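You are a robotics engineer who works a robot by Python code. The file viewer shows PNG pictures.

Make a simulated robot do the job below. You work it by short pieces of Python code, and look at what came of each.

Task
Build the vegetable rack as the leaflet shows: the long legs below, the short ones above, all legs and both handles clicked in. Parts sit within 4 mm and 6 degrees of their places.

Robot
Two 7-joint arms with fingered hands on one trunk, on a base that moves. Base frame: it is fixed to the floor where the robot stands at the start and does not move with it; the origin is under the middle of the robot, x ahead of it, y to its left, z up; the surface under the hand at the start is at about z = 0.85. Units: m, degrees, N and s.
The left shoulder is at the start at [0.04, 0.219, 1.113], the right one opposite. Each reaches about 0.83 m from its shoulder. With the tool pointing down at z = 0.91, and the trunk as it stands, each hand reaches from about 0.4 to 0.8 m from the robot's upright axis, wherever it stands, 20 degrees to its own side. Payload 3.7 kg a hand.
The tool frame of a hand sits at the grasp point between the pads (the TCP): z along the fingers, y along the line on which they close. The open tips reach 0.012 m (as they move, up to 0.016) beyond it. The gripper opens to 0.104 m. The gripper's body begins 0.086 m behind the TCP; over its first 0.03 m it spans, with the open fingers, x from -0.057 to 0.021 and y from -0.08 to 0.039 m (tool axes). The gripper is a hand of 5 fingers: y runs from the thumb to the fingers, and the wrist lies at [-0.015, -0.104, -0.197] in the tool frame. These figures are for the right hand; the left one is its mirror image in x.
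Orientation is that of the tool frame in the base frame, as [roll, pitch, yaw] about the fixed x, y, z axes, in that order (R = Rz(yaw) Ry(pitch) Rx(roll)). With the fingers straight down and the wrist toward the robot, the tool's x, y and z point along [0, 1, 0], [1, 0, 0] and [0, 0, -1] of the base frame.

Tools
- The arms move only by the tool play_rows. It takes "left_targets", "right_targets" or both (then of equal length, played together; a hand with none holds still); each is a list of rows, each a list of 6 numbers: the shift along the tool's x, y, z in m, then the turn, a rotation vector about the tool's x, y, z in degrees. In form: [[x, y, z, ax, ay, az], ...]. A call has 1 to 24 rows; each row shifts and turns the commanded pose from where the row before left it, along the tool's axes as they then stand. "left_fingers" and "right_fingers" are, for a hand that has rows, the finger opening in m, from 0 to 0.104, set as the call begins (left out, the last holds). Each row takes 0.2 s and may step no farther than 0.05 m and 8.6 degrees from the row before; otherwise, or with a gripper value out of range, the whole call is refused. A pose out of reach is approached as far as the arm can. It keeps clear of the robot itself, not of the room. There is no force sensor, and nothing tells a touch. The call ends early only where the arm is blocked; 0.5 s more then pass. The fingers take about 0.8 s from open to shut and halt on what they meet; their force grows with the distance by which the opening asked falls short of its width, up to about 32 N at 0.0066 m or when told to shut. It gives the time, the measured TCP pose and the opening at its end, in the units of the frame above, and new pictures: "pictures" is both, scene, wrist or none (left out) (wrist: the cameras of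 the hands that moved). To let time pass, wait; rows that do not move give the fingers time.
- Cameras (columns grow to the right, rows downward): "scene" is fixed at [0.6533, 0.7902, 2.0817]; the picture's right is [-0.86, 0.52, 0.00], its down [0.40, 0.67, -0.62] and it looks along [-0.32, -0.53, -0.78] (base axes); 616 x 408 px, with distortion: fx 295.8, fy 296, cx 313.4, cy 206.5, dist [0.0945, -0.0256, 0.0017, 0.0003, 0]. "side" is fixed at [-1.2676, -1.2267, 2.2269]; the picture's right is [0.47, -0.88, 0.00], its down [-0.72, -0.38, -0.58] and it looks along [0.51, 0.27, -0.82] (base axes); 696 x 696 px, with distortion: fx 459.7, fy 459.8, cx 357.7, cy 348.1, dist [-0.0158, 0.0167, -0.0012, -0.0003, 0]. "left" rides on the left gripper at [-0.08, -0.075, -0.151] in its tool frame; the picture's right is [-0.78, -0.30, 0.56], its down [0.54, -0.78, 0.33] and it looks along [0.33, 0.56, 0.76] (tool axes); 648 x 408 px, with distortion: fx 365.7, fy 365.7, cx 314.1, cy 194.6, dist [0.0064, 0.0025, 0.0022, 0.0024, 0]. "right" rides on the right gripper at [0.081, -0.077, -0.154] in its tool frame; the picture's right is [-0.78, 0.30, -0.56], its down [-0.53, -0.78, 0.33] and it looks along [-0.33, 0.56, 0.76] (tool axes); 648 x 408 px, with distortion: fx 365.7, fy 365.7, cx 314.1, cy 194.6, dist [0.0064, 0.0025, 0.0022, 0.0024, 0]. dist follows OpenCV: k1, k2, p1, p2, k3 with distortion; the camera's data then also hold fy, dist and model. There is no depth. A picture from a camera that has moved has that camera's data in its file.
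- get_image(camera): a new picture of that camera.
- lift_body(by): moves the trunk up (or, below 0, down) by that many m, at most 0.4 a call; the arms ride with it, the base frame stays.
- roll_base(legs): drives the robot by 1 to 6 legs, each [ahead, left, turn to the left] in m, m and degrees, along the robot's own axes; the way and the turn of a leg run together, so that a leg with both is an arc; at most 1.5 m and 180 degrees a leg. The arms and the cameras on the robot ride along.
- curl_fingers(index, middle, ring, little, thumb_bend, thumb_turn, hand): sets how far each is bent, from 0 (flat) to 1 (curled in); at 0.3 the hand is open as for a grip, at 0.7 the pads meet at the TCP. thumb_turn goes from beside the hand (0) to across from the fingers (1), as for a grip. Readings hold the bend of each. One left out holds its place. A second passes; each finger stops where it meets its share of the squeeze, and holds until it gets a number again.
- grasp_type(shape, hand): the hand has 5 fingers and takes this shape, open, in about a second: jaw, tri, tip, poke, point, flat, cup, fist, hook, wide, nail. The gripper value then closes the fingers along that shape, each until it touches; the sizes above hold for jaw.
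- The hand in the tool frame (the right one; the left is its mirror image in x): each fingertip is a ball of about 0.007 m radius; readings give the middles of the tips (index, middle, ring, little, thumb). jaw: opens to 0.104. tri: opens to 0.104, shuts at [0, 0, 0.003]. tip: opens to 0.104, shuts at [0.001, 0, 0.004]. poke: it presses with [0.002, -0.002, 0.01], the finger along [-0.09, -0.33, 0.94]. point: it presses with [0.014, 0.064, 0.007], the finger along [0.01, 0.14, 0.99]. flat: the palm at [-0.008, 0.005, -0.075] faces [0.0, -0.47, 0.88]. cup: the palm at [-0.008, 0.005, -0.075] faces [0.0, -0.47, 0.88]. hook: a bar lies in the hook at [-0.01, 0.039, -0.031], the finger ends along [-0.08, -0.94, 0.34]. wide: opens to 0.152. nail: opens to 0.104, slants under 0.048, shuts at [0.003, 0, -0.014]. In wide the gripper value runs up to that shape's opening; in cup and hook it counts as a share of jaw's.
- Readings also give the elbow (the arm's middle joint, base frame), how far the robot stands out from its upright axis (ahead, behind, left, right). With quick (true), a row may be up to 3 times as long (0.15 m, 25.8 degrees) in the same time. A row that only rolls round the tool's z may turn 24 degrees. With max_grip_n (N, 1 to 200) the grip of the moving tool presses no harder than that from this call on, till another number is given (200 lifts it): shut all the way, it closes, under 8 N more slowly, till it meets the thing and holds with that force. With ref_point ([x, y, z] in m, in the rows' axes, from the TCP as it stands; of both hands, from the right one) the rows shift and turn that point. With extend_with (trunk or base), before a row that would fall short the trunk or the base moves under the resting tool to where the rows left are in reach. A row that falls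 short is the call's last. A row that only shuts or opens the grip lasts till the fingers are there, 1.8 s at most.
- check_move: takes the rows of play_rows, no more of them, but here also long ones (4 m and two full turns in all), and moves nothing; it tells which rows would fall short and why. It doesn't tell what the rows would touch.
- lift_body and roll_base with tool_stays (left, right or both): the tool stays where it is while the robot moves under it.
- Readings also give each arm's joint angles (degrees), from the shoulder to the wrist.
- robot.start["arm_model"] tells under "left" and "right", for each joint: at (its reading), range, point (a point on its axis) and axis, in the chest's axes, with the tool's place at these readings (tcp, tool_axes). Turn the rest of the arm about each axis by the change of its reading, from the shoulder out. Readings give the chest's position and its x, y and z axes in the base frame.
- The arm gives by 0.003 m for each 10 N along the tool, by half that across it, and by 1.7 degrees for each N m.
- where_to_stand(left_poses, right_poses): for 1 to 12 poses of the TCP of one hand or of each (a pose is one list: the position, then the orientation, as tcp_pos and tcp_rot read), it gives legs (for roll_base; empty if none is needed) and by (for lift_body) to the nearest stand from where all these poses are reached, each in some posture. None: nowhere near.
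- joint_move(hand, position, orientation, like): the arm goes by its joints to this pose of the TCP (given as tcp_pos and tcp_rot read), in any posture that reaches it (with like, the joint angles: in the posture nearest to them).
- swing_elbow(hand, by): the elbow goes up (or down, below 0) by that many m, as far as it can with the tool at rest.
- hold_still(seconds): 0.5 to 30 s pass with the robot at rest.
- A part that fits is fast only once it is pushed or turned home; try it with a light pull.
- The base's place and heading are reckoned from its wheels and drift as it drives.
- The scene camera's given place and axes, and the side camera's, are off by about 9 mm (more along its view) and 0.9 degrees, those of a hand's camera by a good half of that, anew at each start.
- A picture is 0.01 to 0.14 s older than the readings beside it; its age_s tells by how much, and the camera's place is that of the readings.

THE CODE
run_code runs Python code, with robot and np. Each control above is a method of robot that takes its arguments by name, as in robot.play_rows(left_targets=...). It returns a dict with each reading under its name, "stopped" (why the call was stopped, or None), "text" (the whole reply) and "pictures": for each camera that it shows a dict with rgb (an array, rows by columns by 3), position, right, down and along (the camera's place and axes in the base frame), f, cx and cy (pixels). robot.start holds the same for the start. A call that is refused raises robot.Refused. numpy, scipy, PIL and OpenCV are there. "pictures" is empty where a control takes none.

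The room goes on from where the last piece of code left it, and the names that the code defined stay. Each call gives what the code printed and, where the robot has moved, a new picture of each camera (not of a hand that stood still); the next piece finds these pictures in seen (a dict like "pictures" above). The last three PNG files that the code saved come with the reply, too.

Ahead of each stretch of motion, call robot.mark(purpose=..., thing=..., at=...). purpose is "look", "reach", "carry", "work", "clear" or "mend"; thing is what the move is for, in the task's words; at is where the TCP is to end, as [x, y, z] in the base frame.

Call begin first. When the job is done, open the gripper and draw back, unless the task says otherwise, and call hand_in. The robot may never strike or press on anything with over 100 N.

Request:
begin()

```text
The code runs in /workdir/runs/start0.
clock: 0.0
left_tcp_pos: [0.4248, 0.0513, 1.1688]
left_tcp_rot: [-179.9, 0.1, 90.1]
left_gripper_width: 0.1036
left_shape: jaw
left_bend: [0.3, 0.3, 0.3, 0.3, 0.3, 0.97]
left_fingertips: [[-0.006, 0.0579, 0.0031], [0.0106, 0.0599, 0.004], [0.0282, 0.0603, 0.0001], [0.0431, 0.0567, -0.0188], [0.0002, -0.0591, 0.0021]]
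left_joint angles: [118.7, 25.9, -73.2, 104.6, 85.9, -104.5, 77.2]
left_elbow: [0.2946, 0.3395, 1.2588]
right_tcp_pos: [0.3551, -0.3417, 1.0906]
right_tcp_rot: [-179.9, -0.1, 90.0]
right_gripper_width: 0.1034
right_shape: jaw
right_bend: [0.3, 0.3, 0.3, 0.3, 0.3, 0.97]
right_fingertips: [[0.0057, 0.0569, 0.0036], [-0.0108, 0.0581, 0.0037], [-0.0282, 0.059, -0.0005], [-0.0426, 0.0573, -0.0195], [0.0, -0.0584, 0.0017]]
right_joint angles: [59.9, 76.1, -12.6, 127.7, -93.7, 106.4, -138.6]
right_elbow: [0.117, -0.5294, 1.0884]
trunk travel left (down, up): [-0.35, 0.121]
robot x, y, heading: [-0.0016, -0.006, 0.0]
stands out: [0.5, 0.374, 0.405, 0.602]
chest position: [0.0024, -0.0011, 1.1133]
chest axes: [[1.0, 0.0, -0.0011], [0.0, 1.0, 0.0014], [0.0011, -0.0014, 1.0]]
at 0 s; pictures: scene, right, left, side
```

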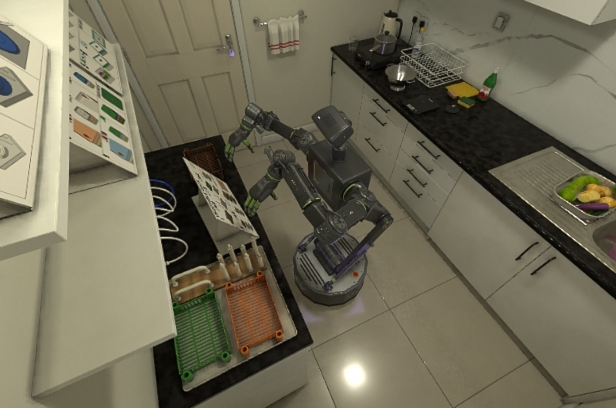

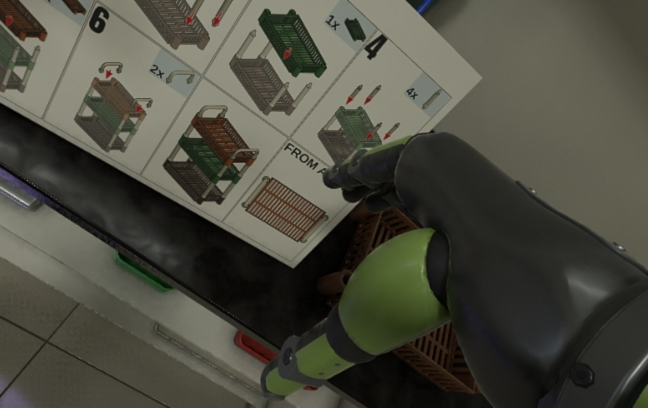

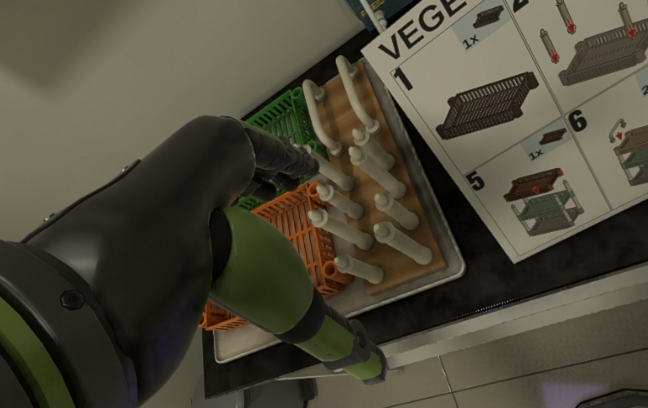

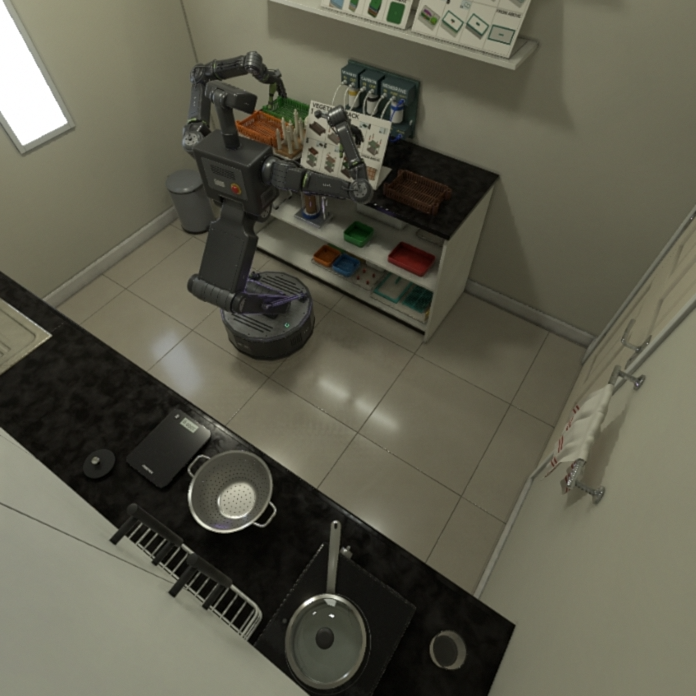

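```python
import numpy as np, cv2, os
from PIL import Image
print(robot.start.keys())
P=robot.start['pictures']
for k,v in P.items():
    print(k,{a:(b if a!='rgb' else b.shape) for a,b in v.items()})
print(robot.start['arm_model'])
print(robot.start['text'])
def up(img,box=None,s=3,name='a.png'):
    if box is not None:
        x0,y0,x1,y1=box; img=img[y0:y1,x0:x1]
    im=cv2.resize(img,None,fx=s,fy=s,interpolation=cv2.INTER_CUBIC)
    Image.fromarray(im).save(name)
up(P['right']['rgb'],(0,0,500,300),3,'r.png')
up(P['left']['rgb'],(200,0,648,380),3,'l.png')
up(P['scene']['rgb'],(130,120,330,408),5,'s.png')
```

```text
dict_keys(['stopped', 'text', 'clock', 'left_tcp_pos', 'left_tcp_rot', 'left_gripper_width', 'left_shape', 'left_bend', 'left_fingertips', 'left_joint angles', 'left_elbow', 'right_tcp_pos', 'right_tcp_rot', 'right_gripper_width', 'right_shape', 'right_bend', 'right_fingertips', 'right_joint angles', 'right_elbow', 'trunk travel left (down, up)', 'robot x, y, heading', 'stands out', 'chest position', 'chest axes', 'pictures', 'arm_model'])
scene {'position': array([0.6533, 0.7902, 2.0817]), 'right': array([-0.8559,  0.5172,  0.    ]), 'down': array([ 0.4042,  0.669 , -0.6238]), 'along': array([-0.3226, -0.5339, -0.7816]), 'f': 295.8, 'cx': 313.4, 'cy': 206.5, 'fy': 296.0, 'dist': array([ 0.0945, -0.0256,  0.0017,  0.0003,  0.    ]), 'model': 'radial', 'age_s': 0.084, 'rgb': (408, 616, 3)}
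right {'position': array([ 0.2786, -0.2597,  1.2442]), 'right': array([ 0.2962, -0.7762,  0.5565]), 'down': array([-0.7773, -0.5345, -0.3317]), 'along': array([ 0.5549, -0.3344, -0.7617]), 'f': 365.7, 'cx': 314.1, 'cy': 194.6, 'fy': 365.7, 'dist': array([0.0064, 0.0025, 0.0022, 0.0024, 0.    ]), 'model': 'radial', 'age_s': 0.029, 'rgb': (408, 648, 3)}
left {'position': array([ 0.349 , -0.0282,  1.3192]), 'right': array([-0.2967, -0.7756, -0.5571]), 'down': array([-0.7771,  0.5352, -0.3314]), 'along': array([ 0.5552,  0.3346, -0.7615]), 'f': 365.7, 'cx': 314.1, 'cy': 194.6, 'fy': 365.7, 'dist': array([0.0064, 0.0025, 0.0022, 0.0024, 0.    ]), 'model': 'radial', 'age_s': 0.03, 'rgb': (408, 648, 3)}
side {'position': array([-1.2676, -1.2267,  2.2269]), 'right': array([ 0.4689, -0.8833,  0.    ]), 'down': array([-0.7207, -0.3826, -0.5781]), 'along': array([ 0.5106,  0.2711, -0.816 ]), 'f': 459.7, 'cx': 357.7, 'cy': 348.1, 'fy': 459.8, 'dist': array([-0.0158,  0.0167, -0.0012, -0.0003,  0.    ]), 'model': 'radial', 'age_s': 0.102, 'rgb': (696, 696, 3)}
{'left': {'at': [118.7, 25.86, -73.24, 104.58, 85.93, -104.5, 77.21], 'range': [[-66.0, 170.0], [-23.0, 147.0], [-147.0, 147.0], [2.0, 144.0], [-164.0, 164.0], [-115.0, 115.0], [-172.0, 172.0]], 'point': [[0.0388, 0.1521, 0.0004], [0.0388, 0.2207, 0.0003], [0.1138, 0.2622, 0.0415], [0.2935, 0.342, 0.1466], [0.312, 0.2577, 0.1883], [0.3162, 0.0699, 0.2543], [0.3494, 0.0698, 0.2104]], 'axis': [[0.0, -1.0, 0.0014], [-0.4812, 0.0012, 0.8766], [-0.7889, -0.4367, -0.4324], [0.571, -0.2606, -0.7785], [-0.0215, 0.9432, -0.3315], [-0.7781, -0.2239, -0.5869], [-0.6024, 0.0014, 0.7982]], 'slides': [False, False, False, False, False, False, False], 'tcp': [0.4208, 0.0545, 0.0572], 'tool_axes': [[-0.0012, 1.0, -0.0026], [1.0, 0.0012, 0.0008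], [0.0008, -0.0026, -1.0]]}, 'right': {'at': [59.95, 76.13, -12.55, 127.72, -93.66, 106.39, -138.55], 'range': [[-66.0, 170.0], [-23.0, 147.0], [-147.0, 147.0], [2.0, 144.0], [-164.0, 164.0], [-115.0, 115.0], [-172.0, 172.0]], 'point': [[0.0388, -0.1491, 0.0008], [0.0388, -0.2176, 0.0009], [0.0585, -0.31, -0.0103], [0.118, -0.5246, -0.0219], [0.1673, -0.4797, 0.0469], [0.2477, -0.353, 0.1779], [0.2808, -0.3531, 0.134]], 'axis': [[0.0, -1.0, 0.0014], [-0.4998, -0.0012, -0.8661], [0.2076, -0.971, -0.1185], [-0.7121, -0.2331, 0.6622], [0.4035, 0.636, 0.6578], [-0.5279, 0.749, -0.4005], [0.6031, -0.0014, -0.7976]], 'slides': [False, False, False, False, False, False, False], 'tcp': [0.3524, -0.3384, -0.0192], 'tool_axes': [[0.0002, 1.0, -0.0016], [1.0, -0.0002, 0.0017], [0.0017, -0.0016, -1.0]]}}
clock: 0.0
left_tcp_pos: [0.4248, 0.0513, 1.1688]
left_tcp_rot: [-179.9, 0.1, 90.1]
left_gripper_width: 0.1036
left_shape: jaw
left_bend: [0.3, 0.3, 0.3, 0.3, 0.3, 0.97]
left_fingertips: [[-0.006, 0.0579, 0.0031], [0.0106, 0.0599, 0.004], [0.0282, 0.0603, 0.0001], [0.0431, 0.0567, -0.0188], [0.0002, -0.0591, 0.0021]]
left_joint angles: [118.7, 25.9, -73.2, 104.6, 85.9, -104.5, 77.2]
left_elbow: [0.2946, 0.3395, 1.2588]
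right_tcp_pos: [0.3551, -0.3417, 1.0906]
right_tcp_rot: [-179.9, -0.1, 90.0]
right_gripper_width: 0.1034
right_shape: jaw
right_bend: [0.3, 0.3, 0.3, 0.3, 0.3, 0.97]
right_fingertips: [[0.0057, 0.0569, 0.0036], [-0.0108, 0.0581, 0.0037], [-0.0282, 0.059, -0.0005], [-0.0426, 0.0573, -0.0195], [0.0, -0.0584, 0.0017]]
right_joint angles: [59.9, 76.1, -12.6, 127.7, -93.7, 106.4, -138.6]
right_elbow: [0.117, -0.5294, 1.0884]
trunk travel left (down, up): [-0.35, 0.121]
robot x, y, heading: [-0.0016, -0.006, 0.0]
stands out: [0.5, 0.374, 0.405, 0.602]
chest position: [0.0024, -0.0011, 1.1133]
chest axes: [[1.0, 0.0, -0.0011], [0.0, 1.0, 0.0014], [0.0011, -0.0014, 1.0]]
at 0 s; pictures: r.png, l.png, s.png
```

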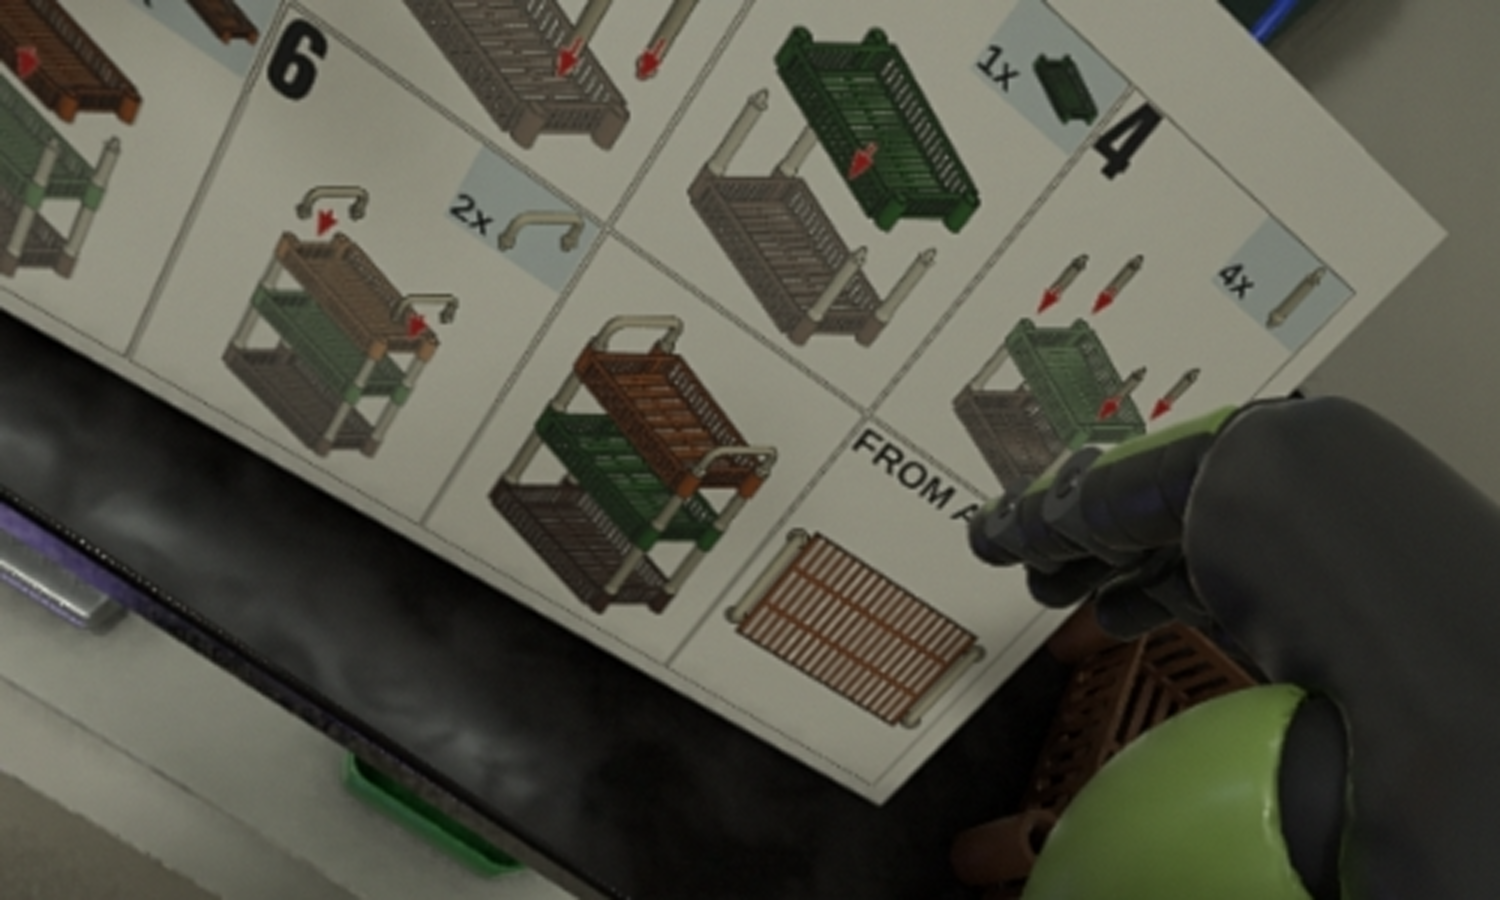

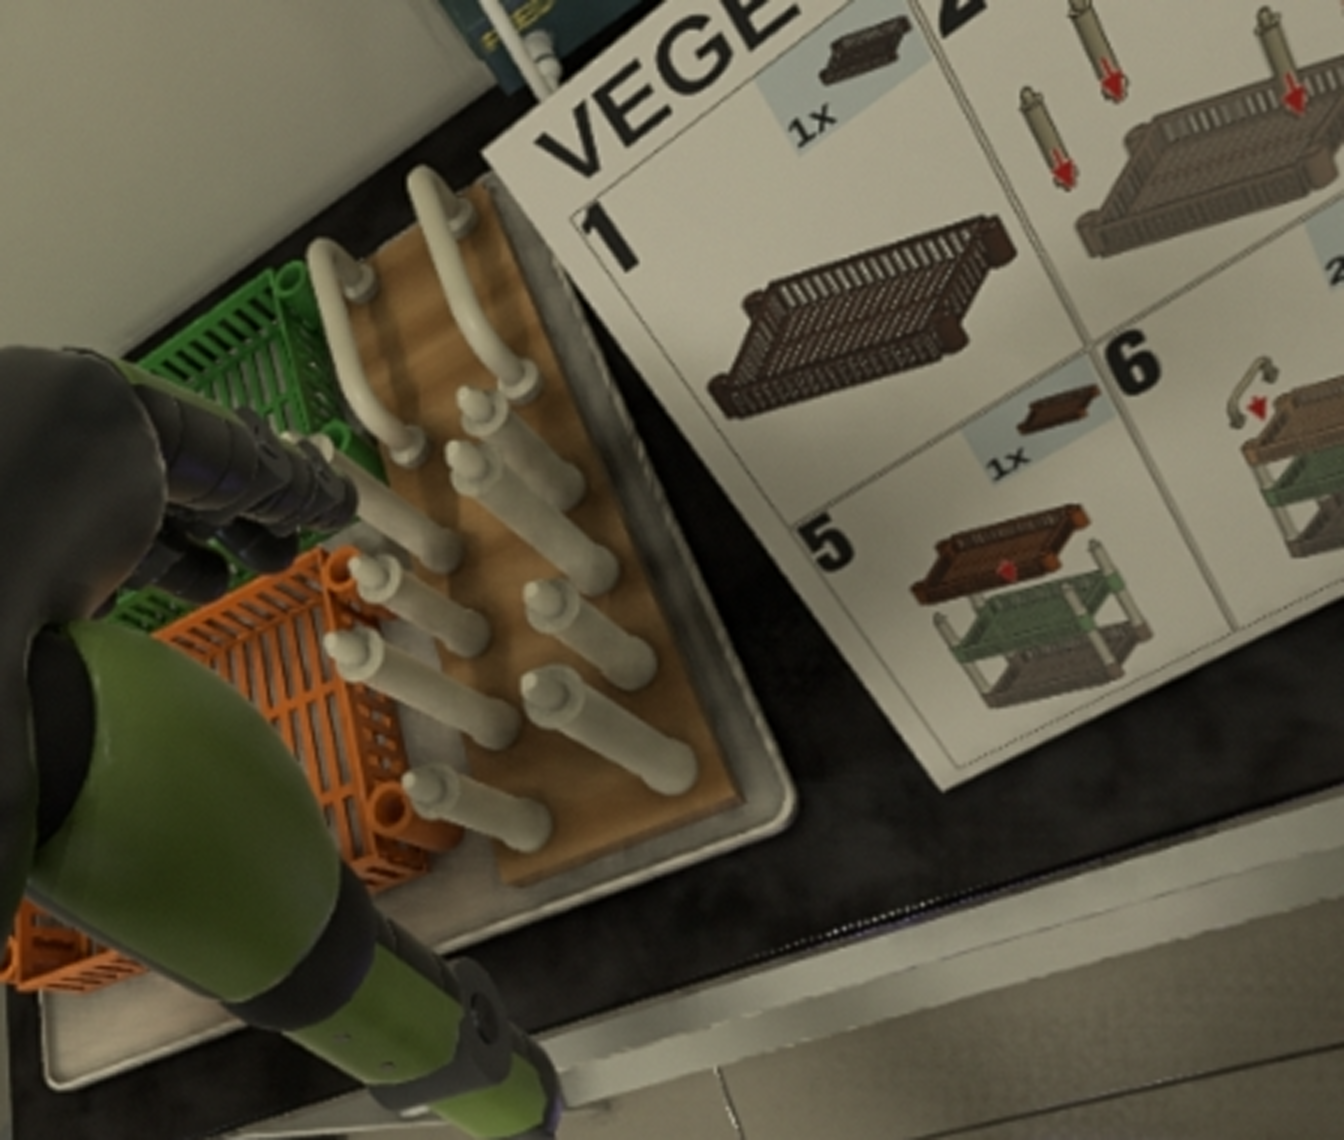

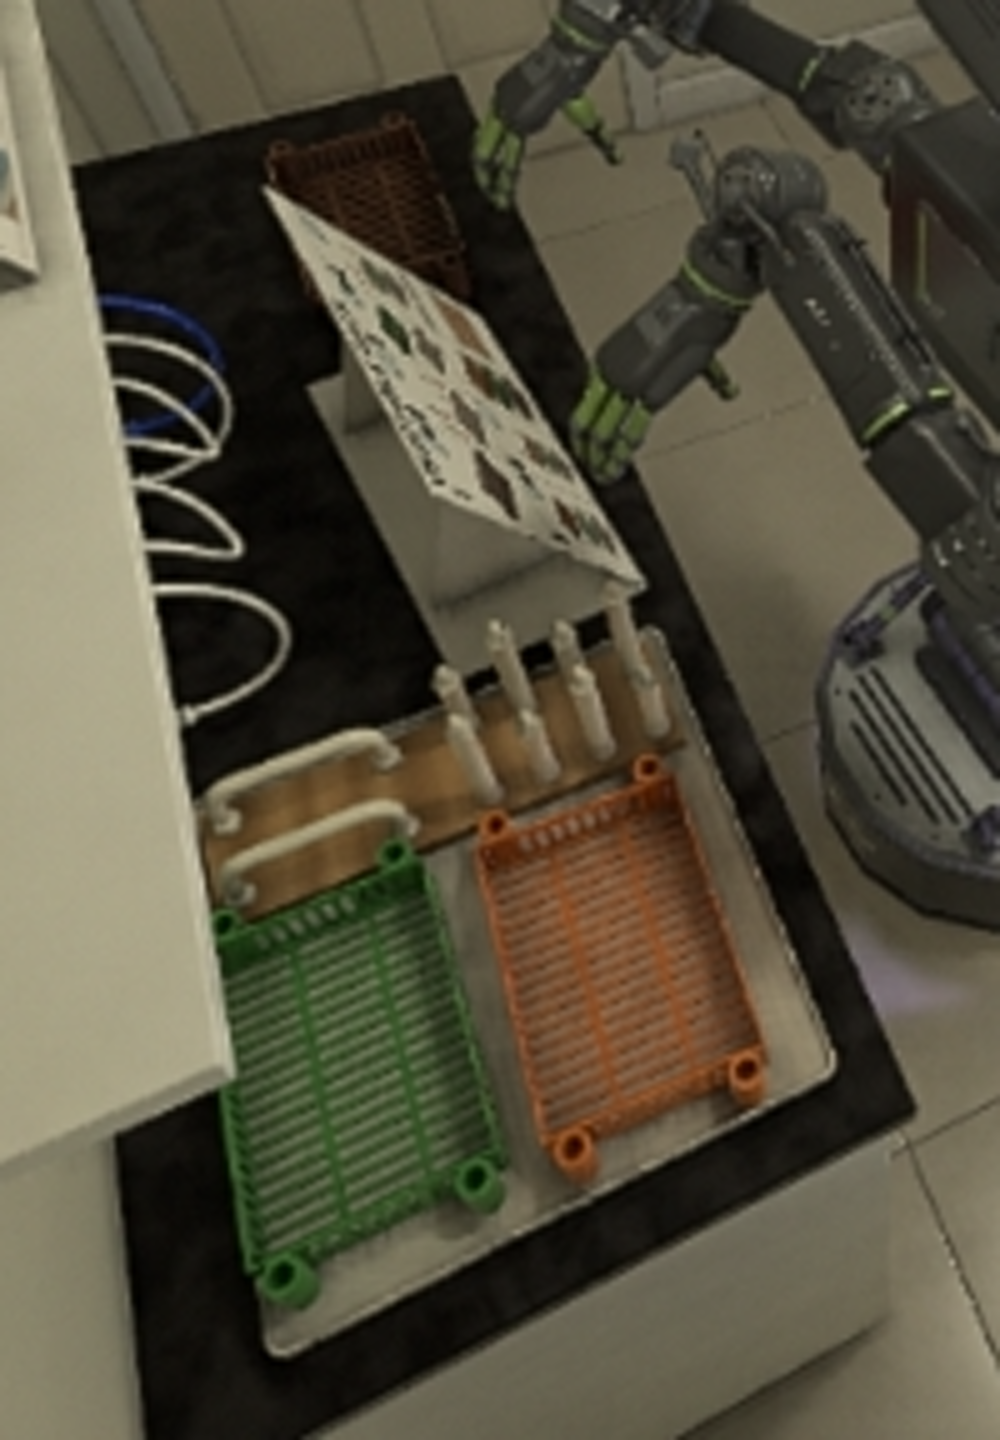

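```python
def avg(cam,n=6):
    ims=[];
    for i in range(n):
        r=robot.get_image(camera=cam)
        p=r['pictures'][cam] if 'pictures' in r else r
        ims.append(p['rgb'].astype(np.float32))
    q=dict(p); q['rgb']=np.clip(np.mean(ims,0),0,255).astype(np.uint8); q['rgbf']=np.mean(ims,0)
    return q
r=robot.get_image(camera='side'); print(r.keys(), r['text'])
S0=avg('scene'); D0=avg('side'); L0=avg('left'); R0=avg('right')
def gam(img,g=0.6): return (255*(img/255.)**g).astype(np.uint8)
up(gam(D0['rgb'],0.75),(220,50,510,260),5,'d.png')
up(gam(S0['rgb'],0.6),(140,120,280,260),8,'s.png')
up(gam(R0['rgb'],0.6),(280,180,580,408),4,'r.png')
```

```text
dict_keys(['stopped', 'text', 'taken', 'pictures']) taken
at 0 s; pictures: d.png, s.png, r.png
```

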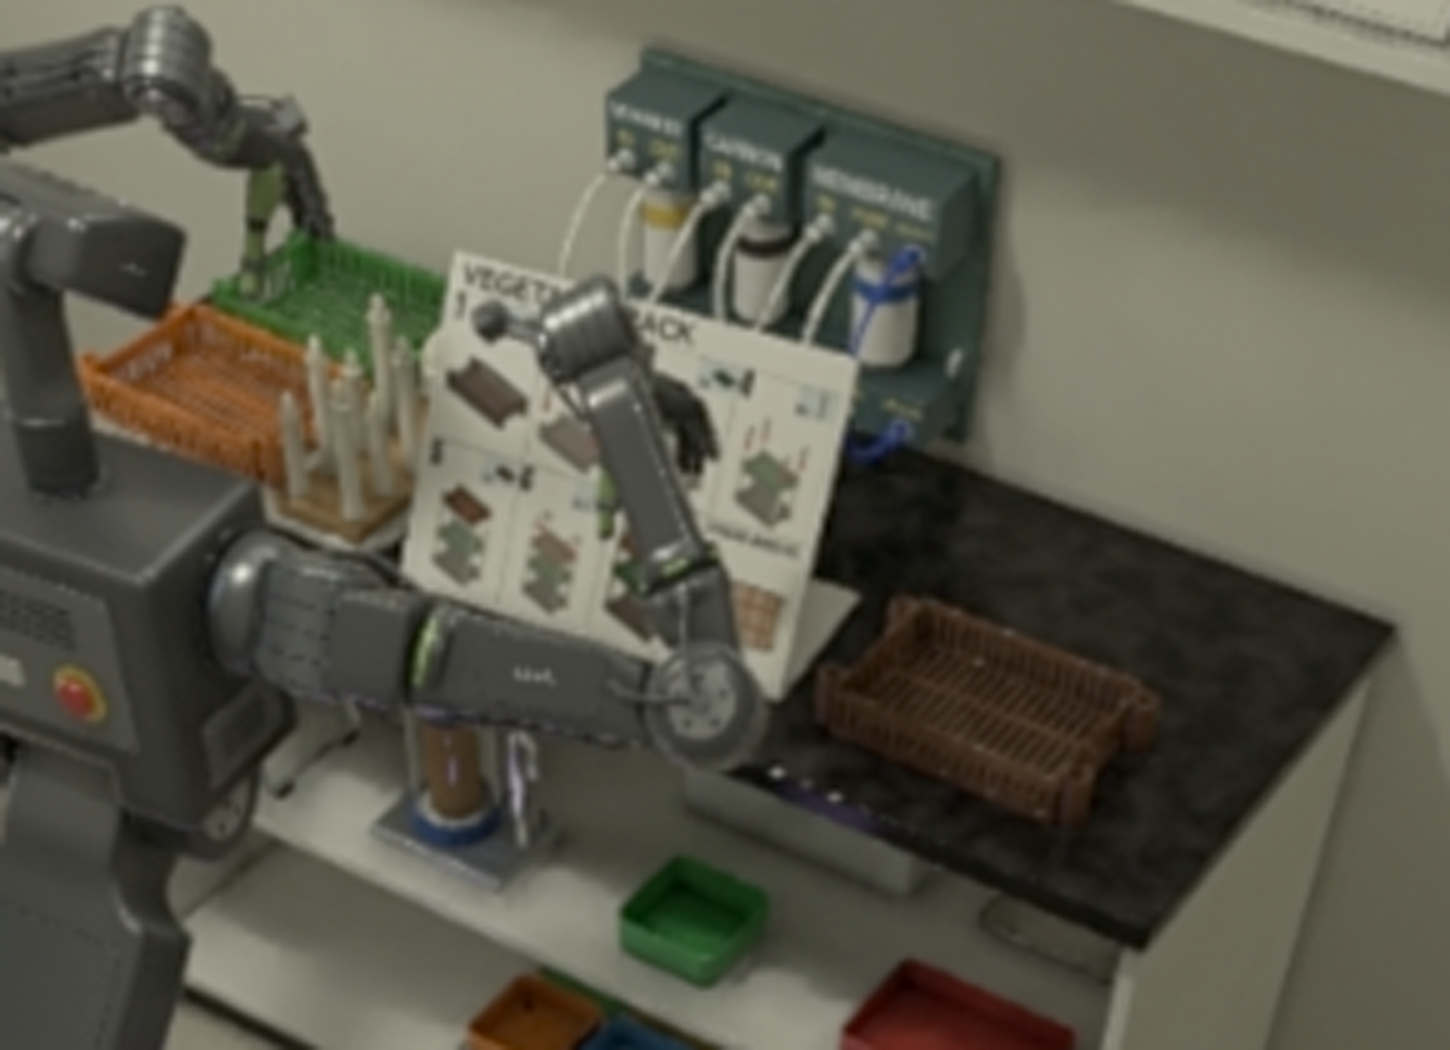

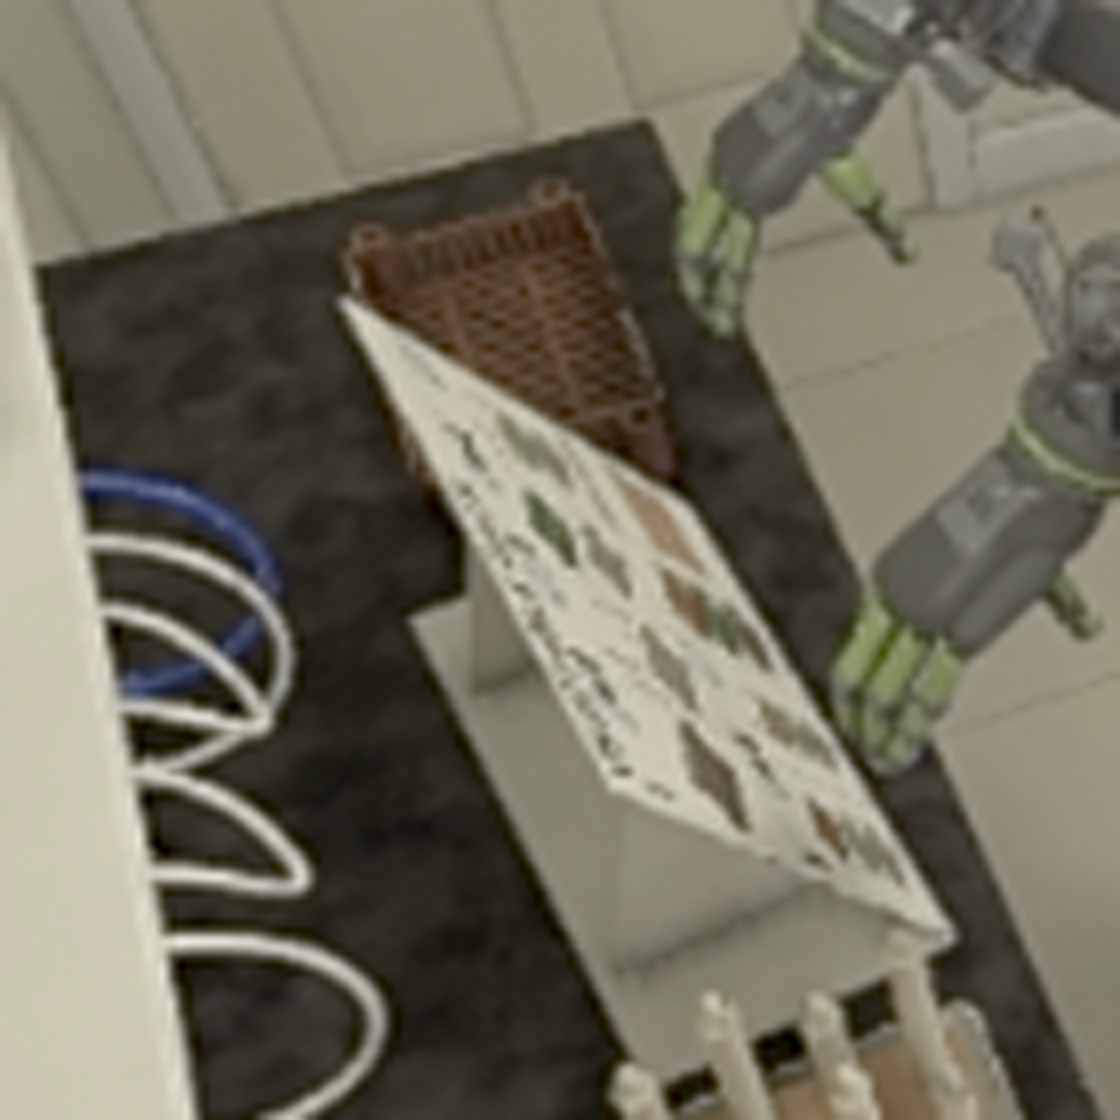

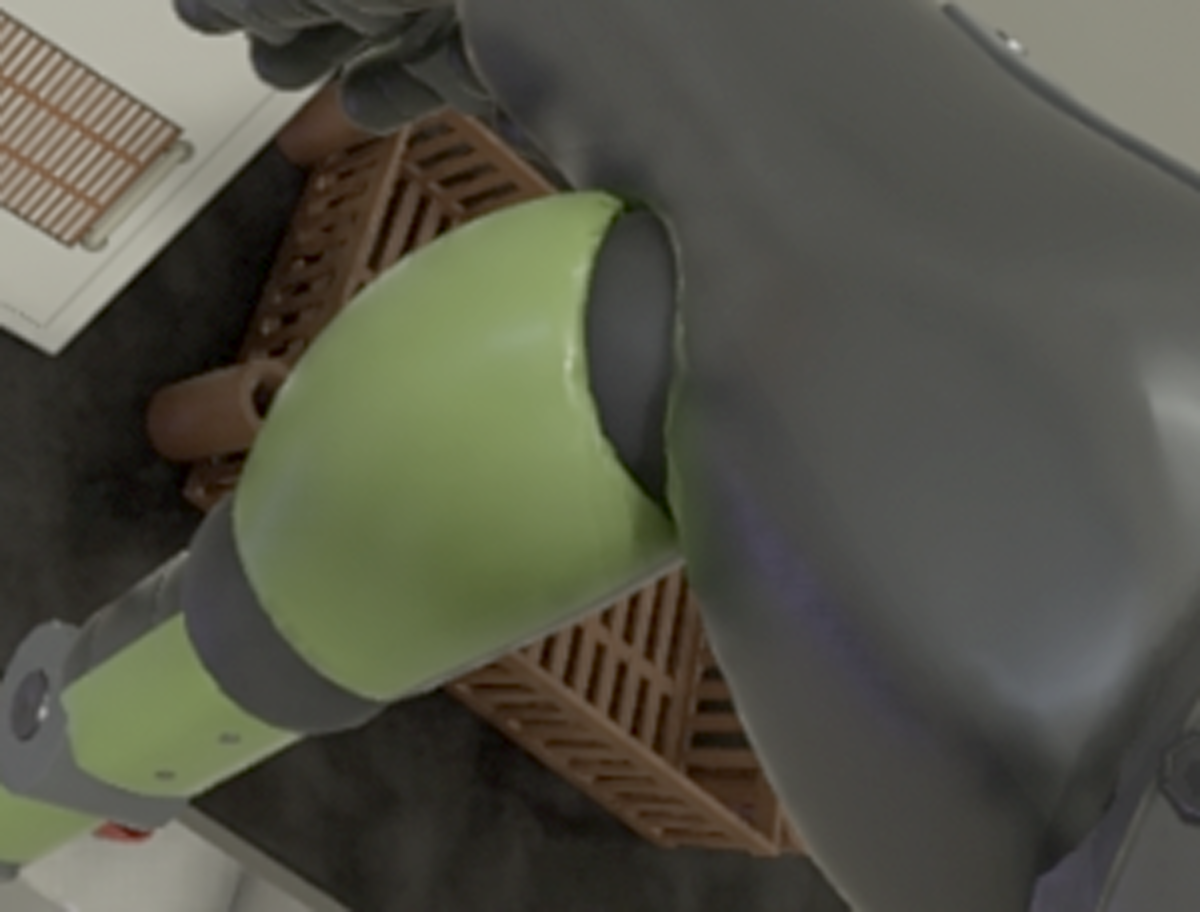

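```python
from scipy.spatial.transform import Rotation as Rot
from scipy.optimize import least_squares
def camR(c): 
    R=np.array([c['right'],c['down'],c['along']]).T
    u,s,vt=np.linalg.svd(R); return u@vt
def K(c): return np.array([[c['f'],0,c['cx']],[0,c.get('fy',c['f']),c['cy']],[0,0,1.]])
def proj(c,X):
    X=np.atleast_2d(np.array(X,float)); Xc=(X-c['position'])@camR(c)
    p,_=cv2.projectPoints(Xc,np.zeros(3),np.zeros(3),K(c),np.array(c['dist'],float))
    return p.reshape(-1,2)
def ray(c,uv):
    p=cv2.undistortPoints(np.array(uv,float).reshape(-1,1,2),K(c),np.array(c['dist'],float)).reshape(-1,2)
    d=np.c_[p,np.ones(len(p))]@camR(c).T
    return d/np.linalg.norm(d,axis=1,keepdims=True)
def onz(c,uv,z):
    d=ray(c,uv); t=(z-c['position'][2])/d[:,2]
    return c['position']+d*t[:,None]
def tri(obs):
    A=np.zeros((3,3));b=np.zeros(3)
    for c,uv in obs:
        d=ray(c,uv)[0]; M=np.eye(3)-np.outer(d,d); A+=M; b+=M@c['position']
    X=np.linalg.solve(A,b)
    return X,[np.round(proj(c,X)[0]-uv,1) for c,uv in obs]
def view(c,box,s,name,g=0.7,pts=None,grid=10,lines=None):
    x0,y0,x1,y1=box
    img=c['rgbf'] if 'rgbf' in c else c['rgb'].astype(np.float32)
    im=cv2.resize(img[y0:y1,x0:x1],None,fx=s,fy=s,interpolation=cv2.INTER_CUBIC)
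    im=(255*(np.clip(im,0,255)/255.)**g).astype(np.uint8).copy()
    f=lambda p:(int(round((p[0]-x0+0.5)*s-0.5)),int(round((p[1]-y0+0.5)*s-0.5)))
    if grid:
        for x in range((x0//grid+1)*grid,x1,grid):
            a=f((x,y0)); cv2.line(im,(a[0],0),(a[0],8),(255,255,0),1); cv2.putText(im,str(x),(a[0]-12,20),0,0.4,(255,255,0),1)
        for y in range((y0//grid+1)*grid,y1,grid):
            a=f((x0,y)); cv2.line(im,(0,a[1]),(8,a[1]),(255,255,0),1); cv2.putText(im,str(y),(10,a[1]+4),0,0.4,(255,255,0),1)
    if pts is not None:
        for p in pts: cv2.circle(im,f(p),2,(255,0,0),-1)
    if lines is not None:
        for l in lines:
            cv2.polylines(im,[np.array([f(p) for p in l],np.int32)],False,(0,255,255),1)
    Image.fromarray(im).save(name)
np.set_printoptions(precision=4,suppress=True,linewidth=160)
view(L0,(280,40,480,310),6,'l.png')
view(S0,(160,230,300,400),9,'s.png')
view(D0,(230,95,320,170),12,'d.png')
```

```text
at 0 s; pictures: l.png, s.png, d.png
```

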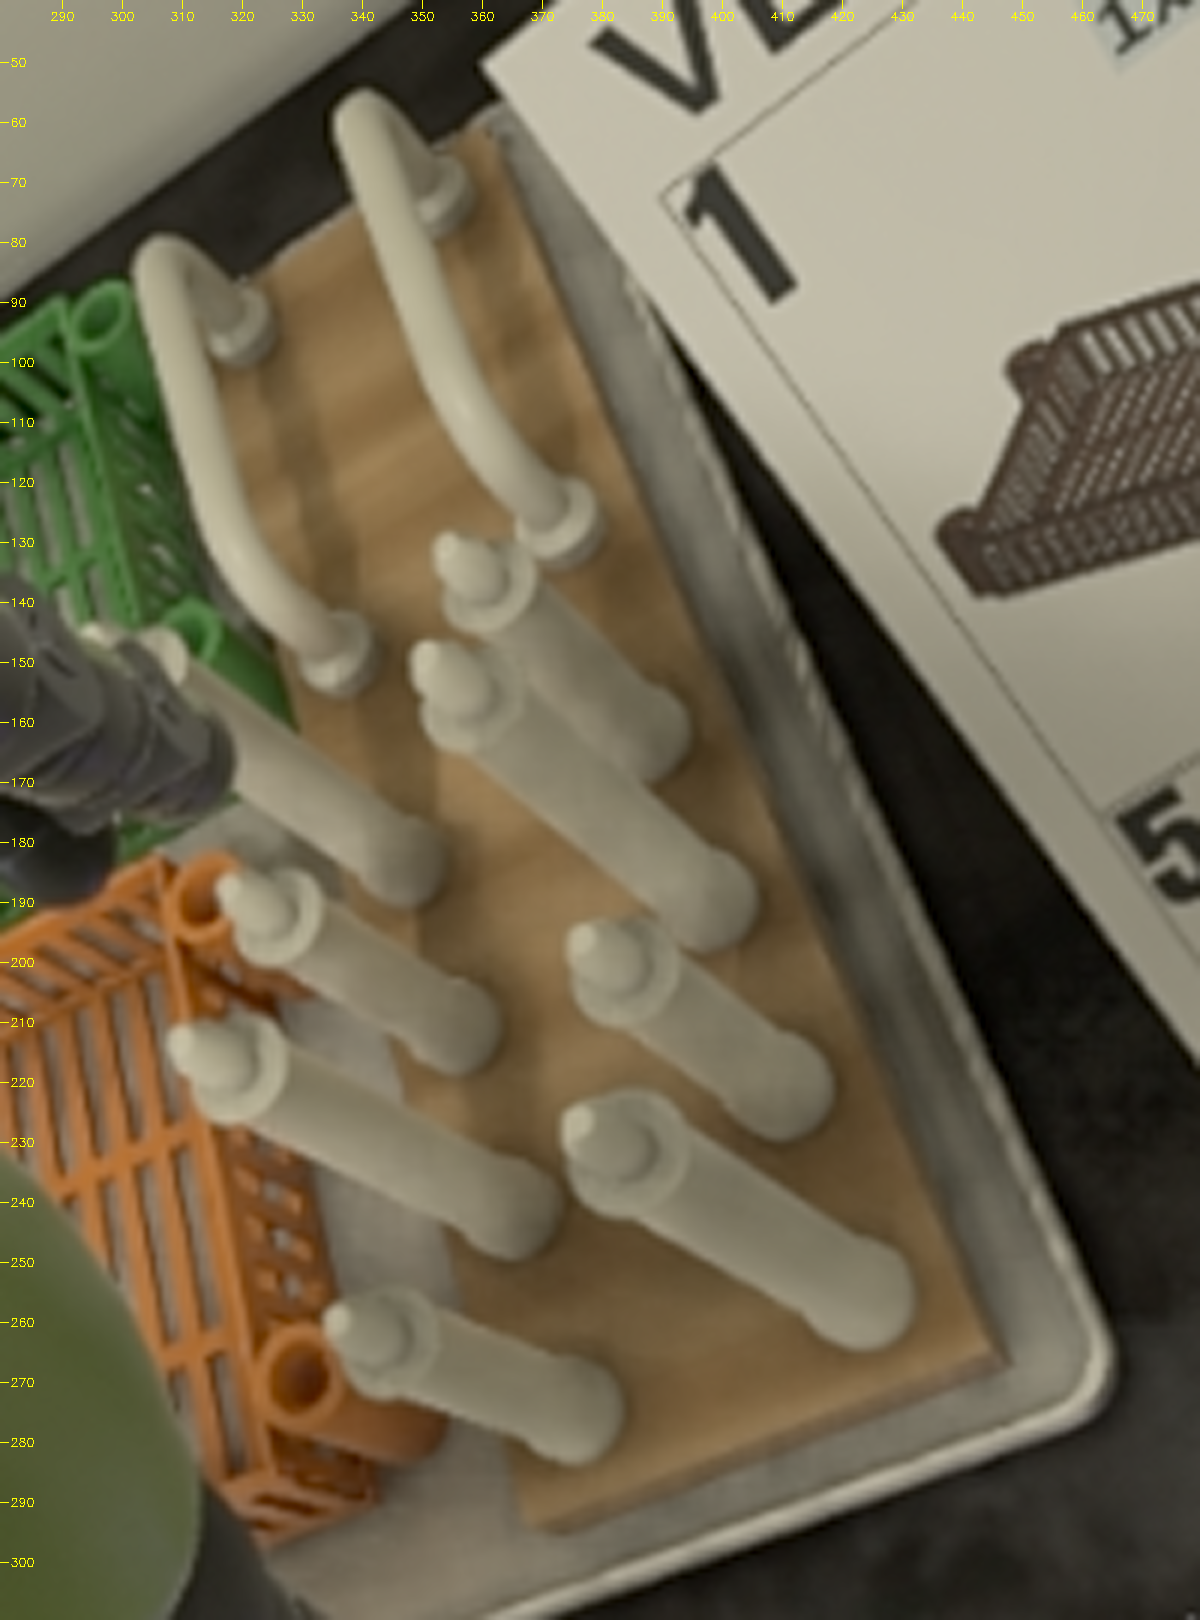

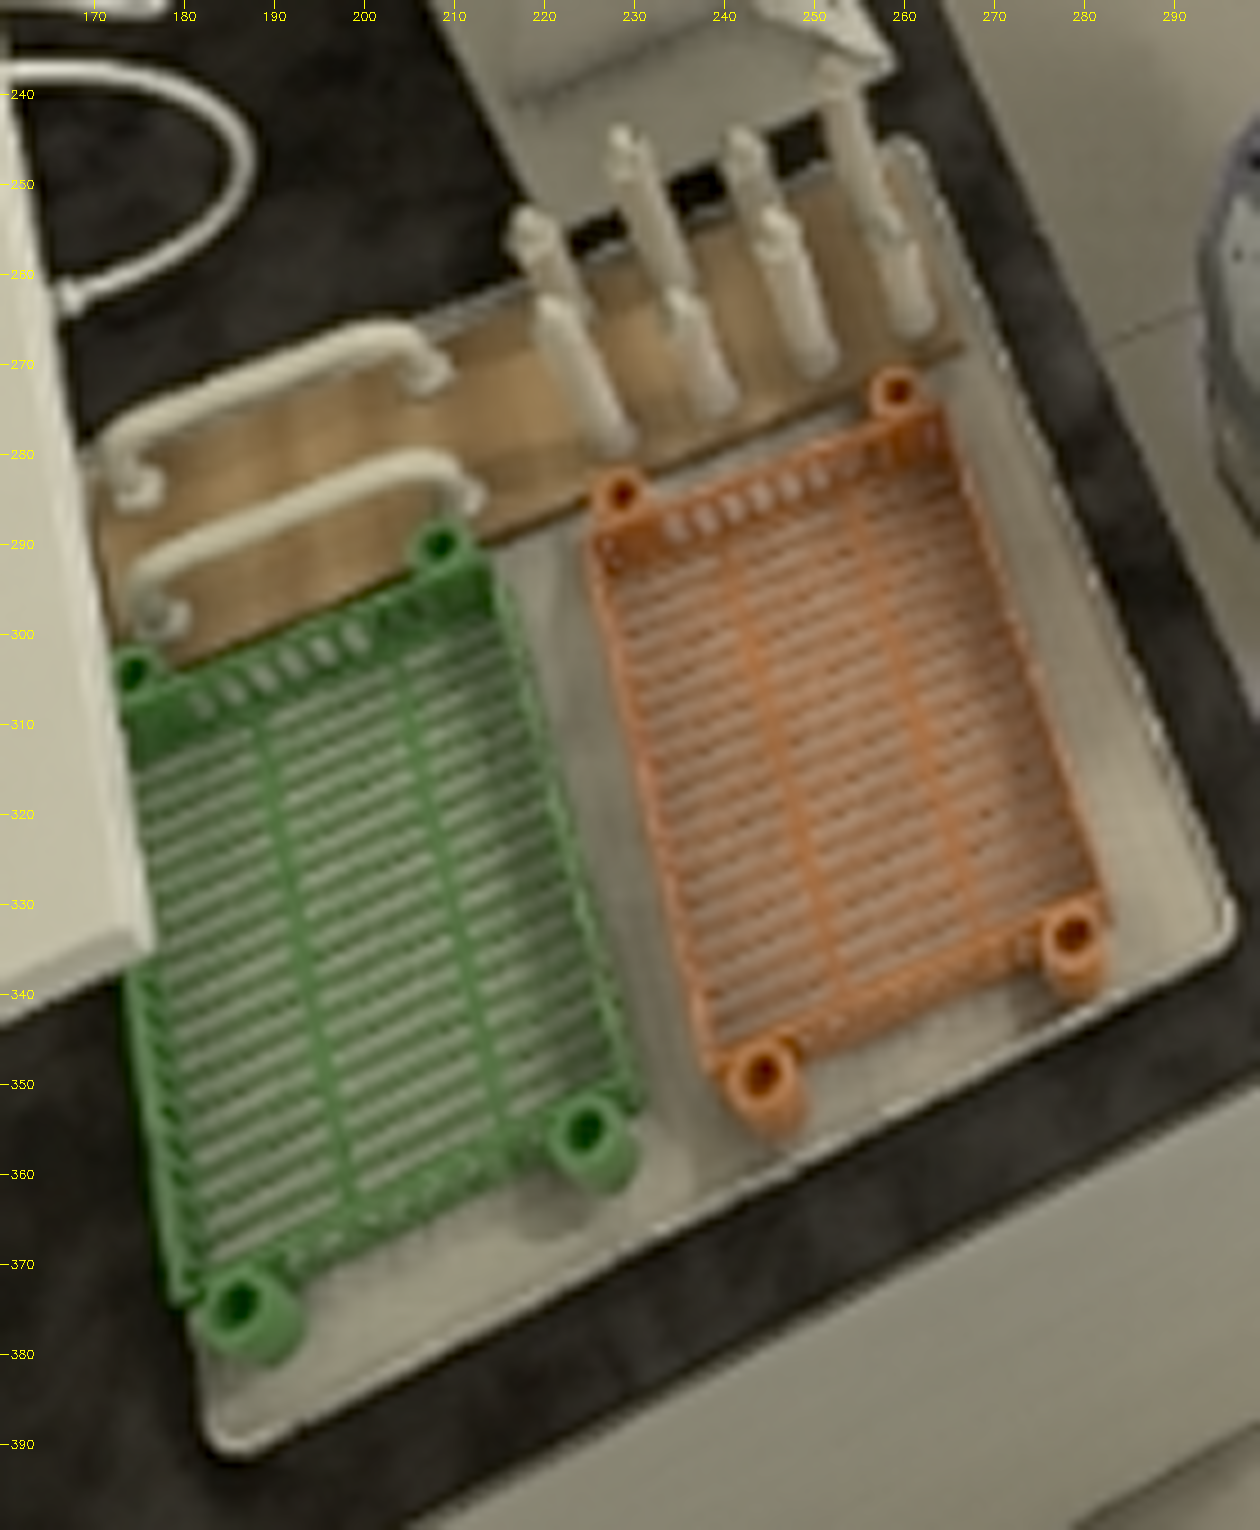

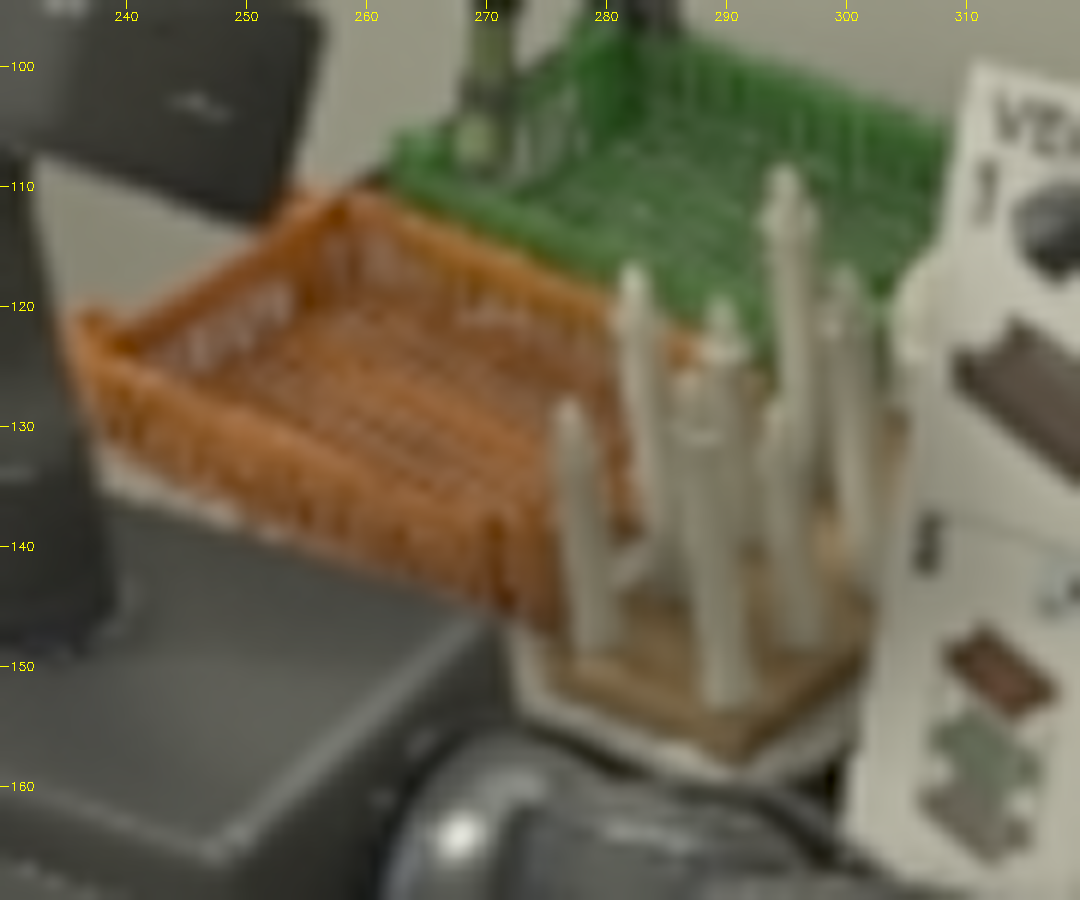

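```python
def z2p(X,Y,x0,y0,s): return np.array([x0+(X+0.5)/s-0.5,y0+(Y+0.5)/s-0.5])
l=lambda X,Y:z2p(X,Y,280,40,6); s_=lambda X,Y:z2p(X,Y,160,230,9); d_=lambda X,Y:z2p(X,Y,230,95,12)
pts={'A1':[(L0,l(578,1126)),(S0,s_(833,62)),(D0,d_(692,378))],
'A2':[(L0,l(582,942)),(S0,s_(742,132)),(D0,d_(778,402))],
'A3':[(L0,l(428,658)),(S0,s_(623,130))],
'A4':[(L0,l(447,545)),(S0,s_(523,213)),(D0,d_(845,272))],
'B1':[(L0,l(338,1322)),(S0,s_(885,213)),(D0,d_(567,405))],
'B2':[(L0,l(183,1042)),(S0,s_(772,215)),(D0,d_(633,268))],
'B3':[(L0,l(232,885)),(S0,s_(680,295)),(D0,d_(722,305))],
'B4':[(L0,l(95,630)),(S0,s_(552,300)),(D0,d_(783,172))],
'O_nr':[(L0,l(300,1372)),(S0,s_(897,390))],
'O_fr':[(L0,l(208,895)),(S0,s_(622,492))],
'G_nr':[(L0,l(190,632)),(S0,s_(440,545))],
'G_fr':[(L0,l(102,317)),(S0,s_(133,672))],
'hA_n':[(L0,l(558,520)),(S0,s_(428,368))],
'hA_f':[(L0,l(438,190)),(S0,s_(138,485))],
'hB_n':[(L0,l(336,650)),(S0,s_(463,492))],
'hB_f':[(L0,l(240,322)),(S0,s_(162,612))],
'leafTL':[(L0,l(481,64)),(S0,z2p(608,788,140,120,8)),(D0,d_(975,62))],
'leafBL':[(L0,z2p(945,791,200,0,3)),(S0,s_(897,68)),(D0,z2p(402,572,220,50,5))],
'leafTR':[(R0,z2p(1447,234,0,0,3)),(S0,z2p(340,297,140,120,8)),(D0,z2p(857,357,220,50,5))],
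'leafBR':[(R0,z2p(880,805,0,0,3)),(S0,z2p(690,503,140,120,8)),(D0,z2p(780,700,220,50,5))],
'br_nl':[(R0,z2p(275,400,280,180,4)),(S0,z2p(640,415,140,120,8)),(D0,z2p(832,672,220,50,5))],
'br_nr':[(S0,z2p(550,190,140,120,8)),(D0,z2p(1072,772,220,50,5))],
'br_fr':[(S0,z2p(370,237,140,120,8)),(D0,z2p(1143,697,220,50,5))],
'ctr_nr':[(S0,z2p(650,120,140,120,8)),(D0,z2p(1146,922,220,50,5))],
}
for k,v in pts.items():
    X,e=tri(v); print(k,X,e)
print(onz(S0,[s_(1072,935),s_(763,1075),s_(897,390),s_(622,492)],0.905))
print(onz(S0,[s_(588,1130),s_(240,1305),s_(440,545),s_(133,672)],0.905))
print(onz(D0,[z2p(1146,922,220,50,5),z2p(1395,627,220,50,5),z2p(900,445,220,50,5),z2p(735,768,220,50,5)],0.85))
```

```text
A1 [0.5043 0.0752 1.021 ] [array([-19.9,   2.7]), array([ 4.1, -0.8]), array([5.1, 1.2])]
A2 [0.5516 0.0686 0.9897] [array([-17.8,   1.3]), array([ 4.4, -0.8]), array([4.9, 1.1])]
A3 [0.6116 0.0462 1.0003] [array([ 0.4, -6.4]), array([1.7, 0.6])]
A4 [0.6418 0.069  1.001 ] [array([-27.4,   5.7]), array([ 7.8, -1.3]), array([8.6, 1.3])]
B1 [0.5125 0.1433 0.9865] [array([-18.3,   3.1]), array([ 4.5, -0.5]), array([5.7, 1.4])]
B2 [0.5608 0.1381 1.021 ] [array([-19.4,   2.6]), array([ 4.4, -0.5]), array([5.5, 1.8])]
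B3 [0.6096 0.1319 0.9852] [array([-16.6,   2.6]), array([ 4.3, -0.6]), array([5.2, 1.5])]
B4 [0.6586 0.1267 1.0198] [array([-17.9,   2.8]), array([ 4.6, -0.4]), array([5.5, 1.6])]
O_nr [0.5483 0.1745 0.8927] [array([-0. , -4.5]), array([1.4, 0. ])]
O_fr [0.6783 0.1541 0.8892] [array([ 0.1, -4.3]), array([1.6, 0.3])]
G_nr [0.759  0.1323 0.8855] [array([ 0.2, -3.5]), array([1.4, 0.4])]
G_fr [0.8906 0.1188 0.8843] [array([ 0.2, -4. ]), array([1.7, 0.8])]
hA_n [0.7357 0.0311 0.8624] [array([ 0.4, -5.3]), array([1.8, 0.7])]
hA_f [0.8715 0.0144 0.8565] [array([ 0.4, -4.5]), array([1.7, 0.9])]
hB_n [0.7424 0.1019 0.8638] [array([ 0.2, -4.4]), array([1.7, 0.5])]
hB_f [0.8766 0.0855 0.8609] [array([ 0.3, -4.6]), array([1.9, 0.9])]
leafTL [ 0.6031 -0.0065  1.1221] [array([-24. ,  -3.1]), array([ 5.4, -0.2]), array([4.8, 1.4])]
leafBL [ 0.4558 -0.0075  0.8728] [array([-18.5,   0.3]), array([ 3.8, -1.5]), array([4.4, 0.4])]
leafTR [ 0.6113 -0.4236  1.1208] [array([  5.3, -25.9]), array([5.3, 1. ]), array([4.5, 1.4])]
leafBR [ 0.4597 -0.4272  0.8666] [array([ -0.7, -12.4]), array([ 4.4, -0.1]), array([ 3.7, -0.6])]
br_nl [ 0.464  -0.4779  0.9115] [array([ -0.9, -14.3]), array([ 4.7, -0.1]), array([ 3.7, -0.6])]
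br_nr [ 0.4486 -0.7261  0.9107] [array([3.2, 1.9]), array([ 3.5, -3. ])]
br_fr [ 0.5785 -0.7412  0.9117] [array([2.8, 1.7]), array([ 2.9, -2.6])]
ctr_nr [ 0.3453 -0.8441  0.8582] [array([2.3, 1.4]), array([ 2.9, -2.3])]
[[0.5927 0.4385 0.905 ]
 [0.7212 0.4201 0.905 ]
 [0.5545 0.1776 0.905 ]
 [0.683  0.1576 0.905 ]]
[[0.7869 0.4018 0.905 ]
 [0.9172 0.3883 0.905 ]
 [0.7613 0.1383 0.905 ]
 [0.8914 0.1238 0.905 ]]
[[ 0.3347 -0.836   0.85  ]
 [ 0.8651 -0.8953  0.85  ]
 [ 0.9316 -0.317   0.85  ]
 [ 0.3551 -0.4129  0.85  ]]
at 0 s; pictures: none, as the robot has not moved
```

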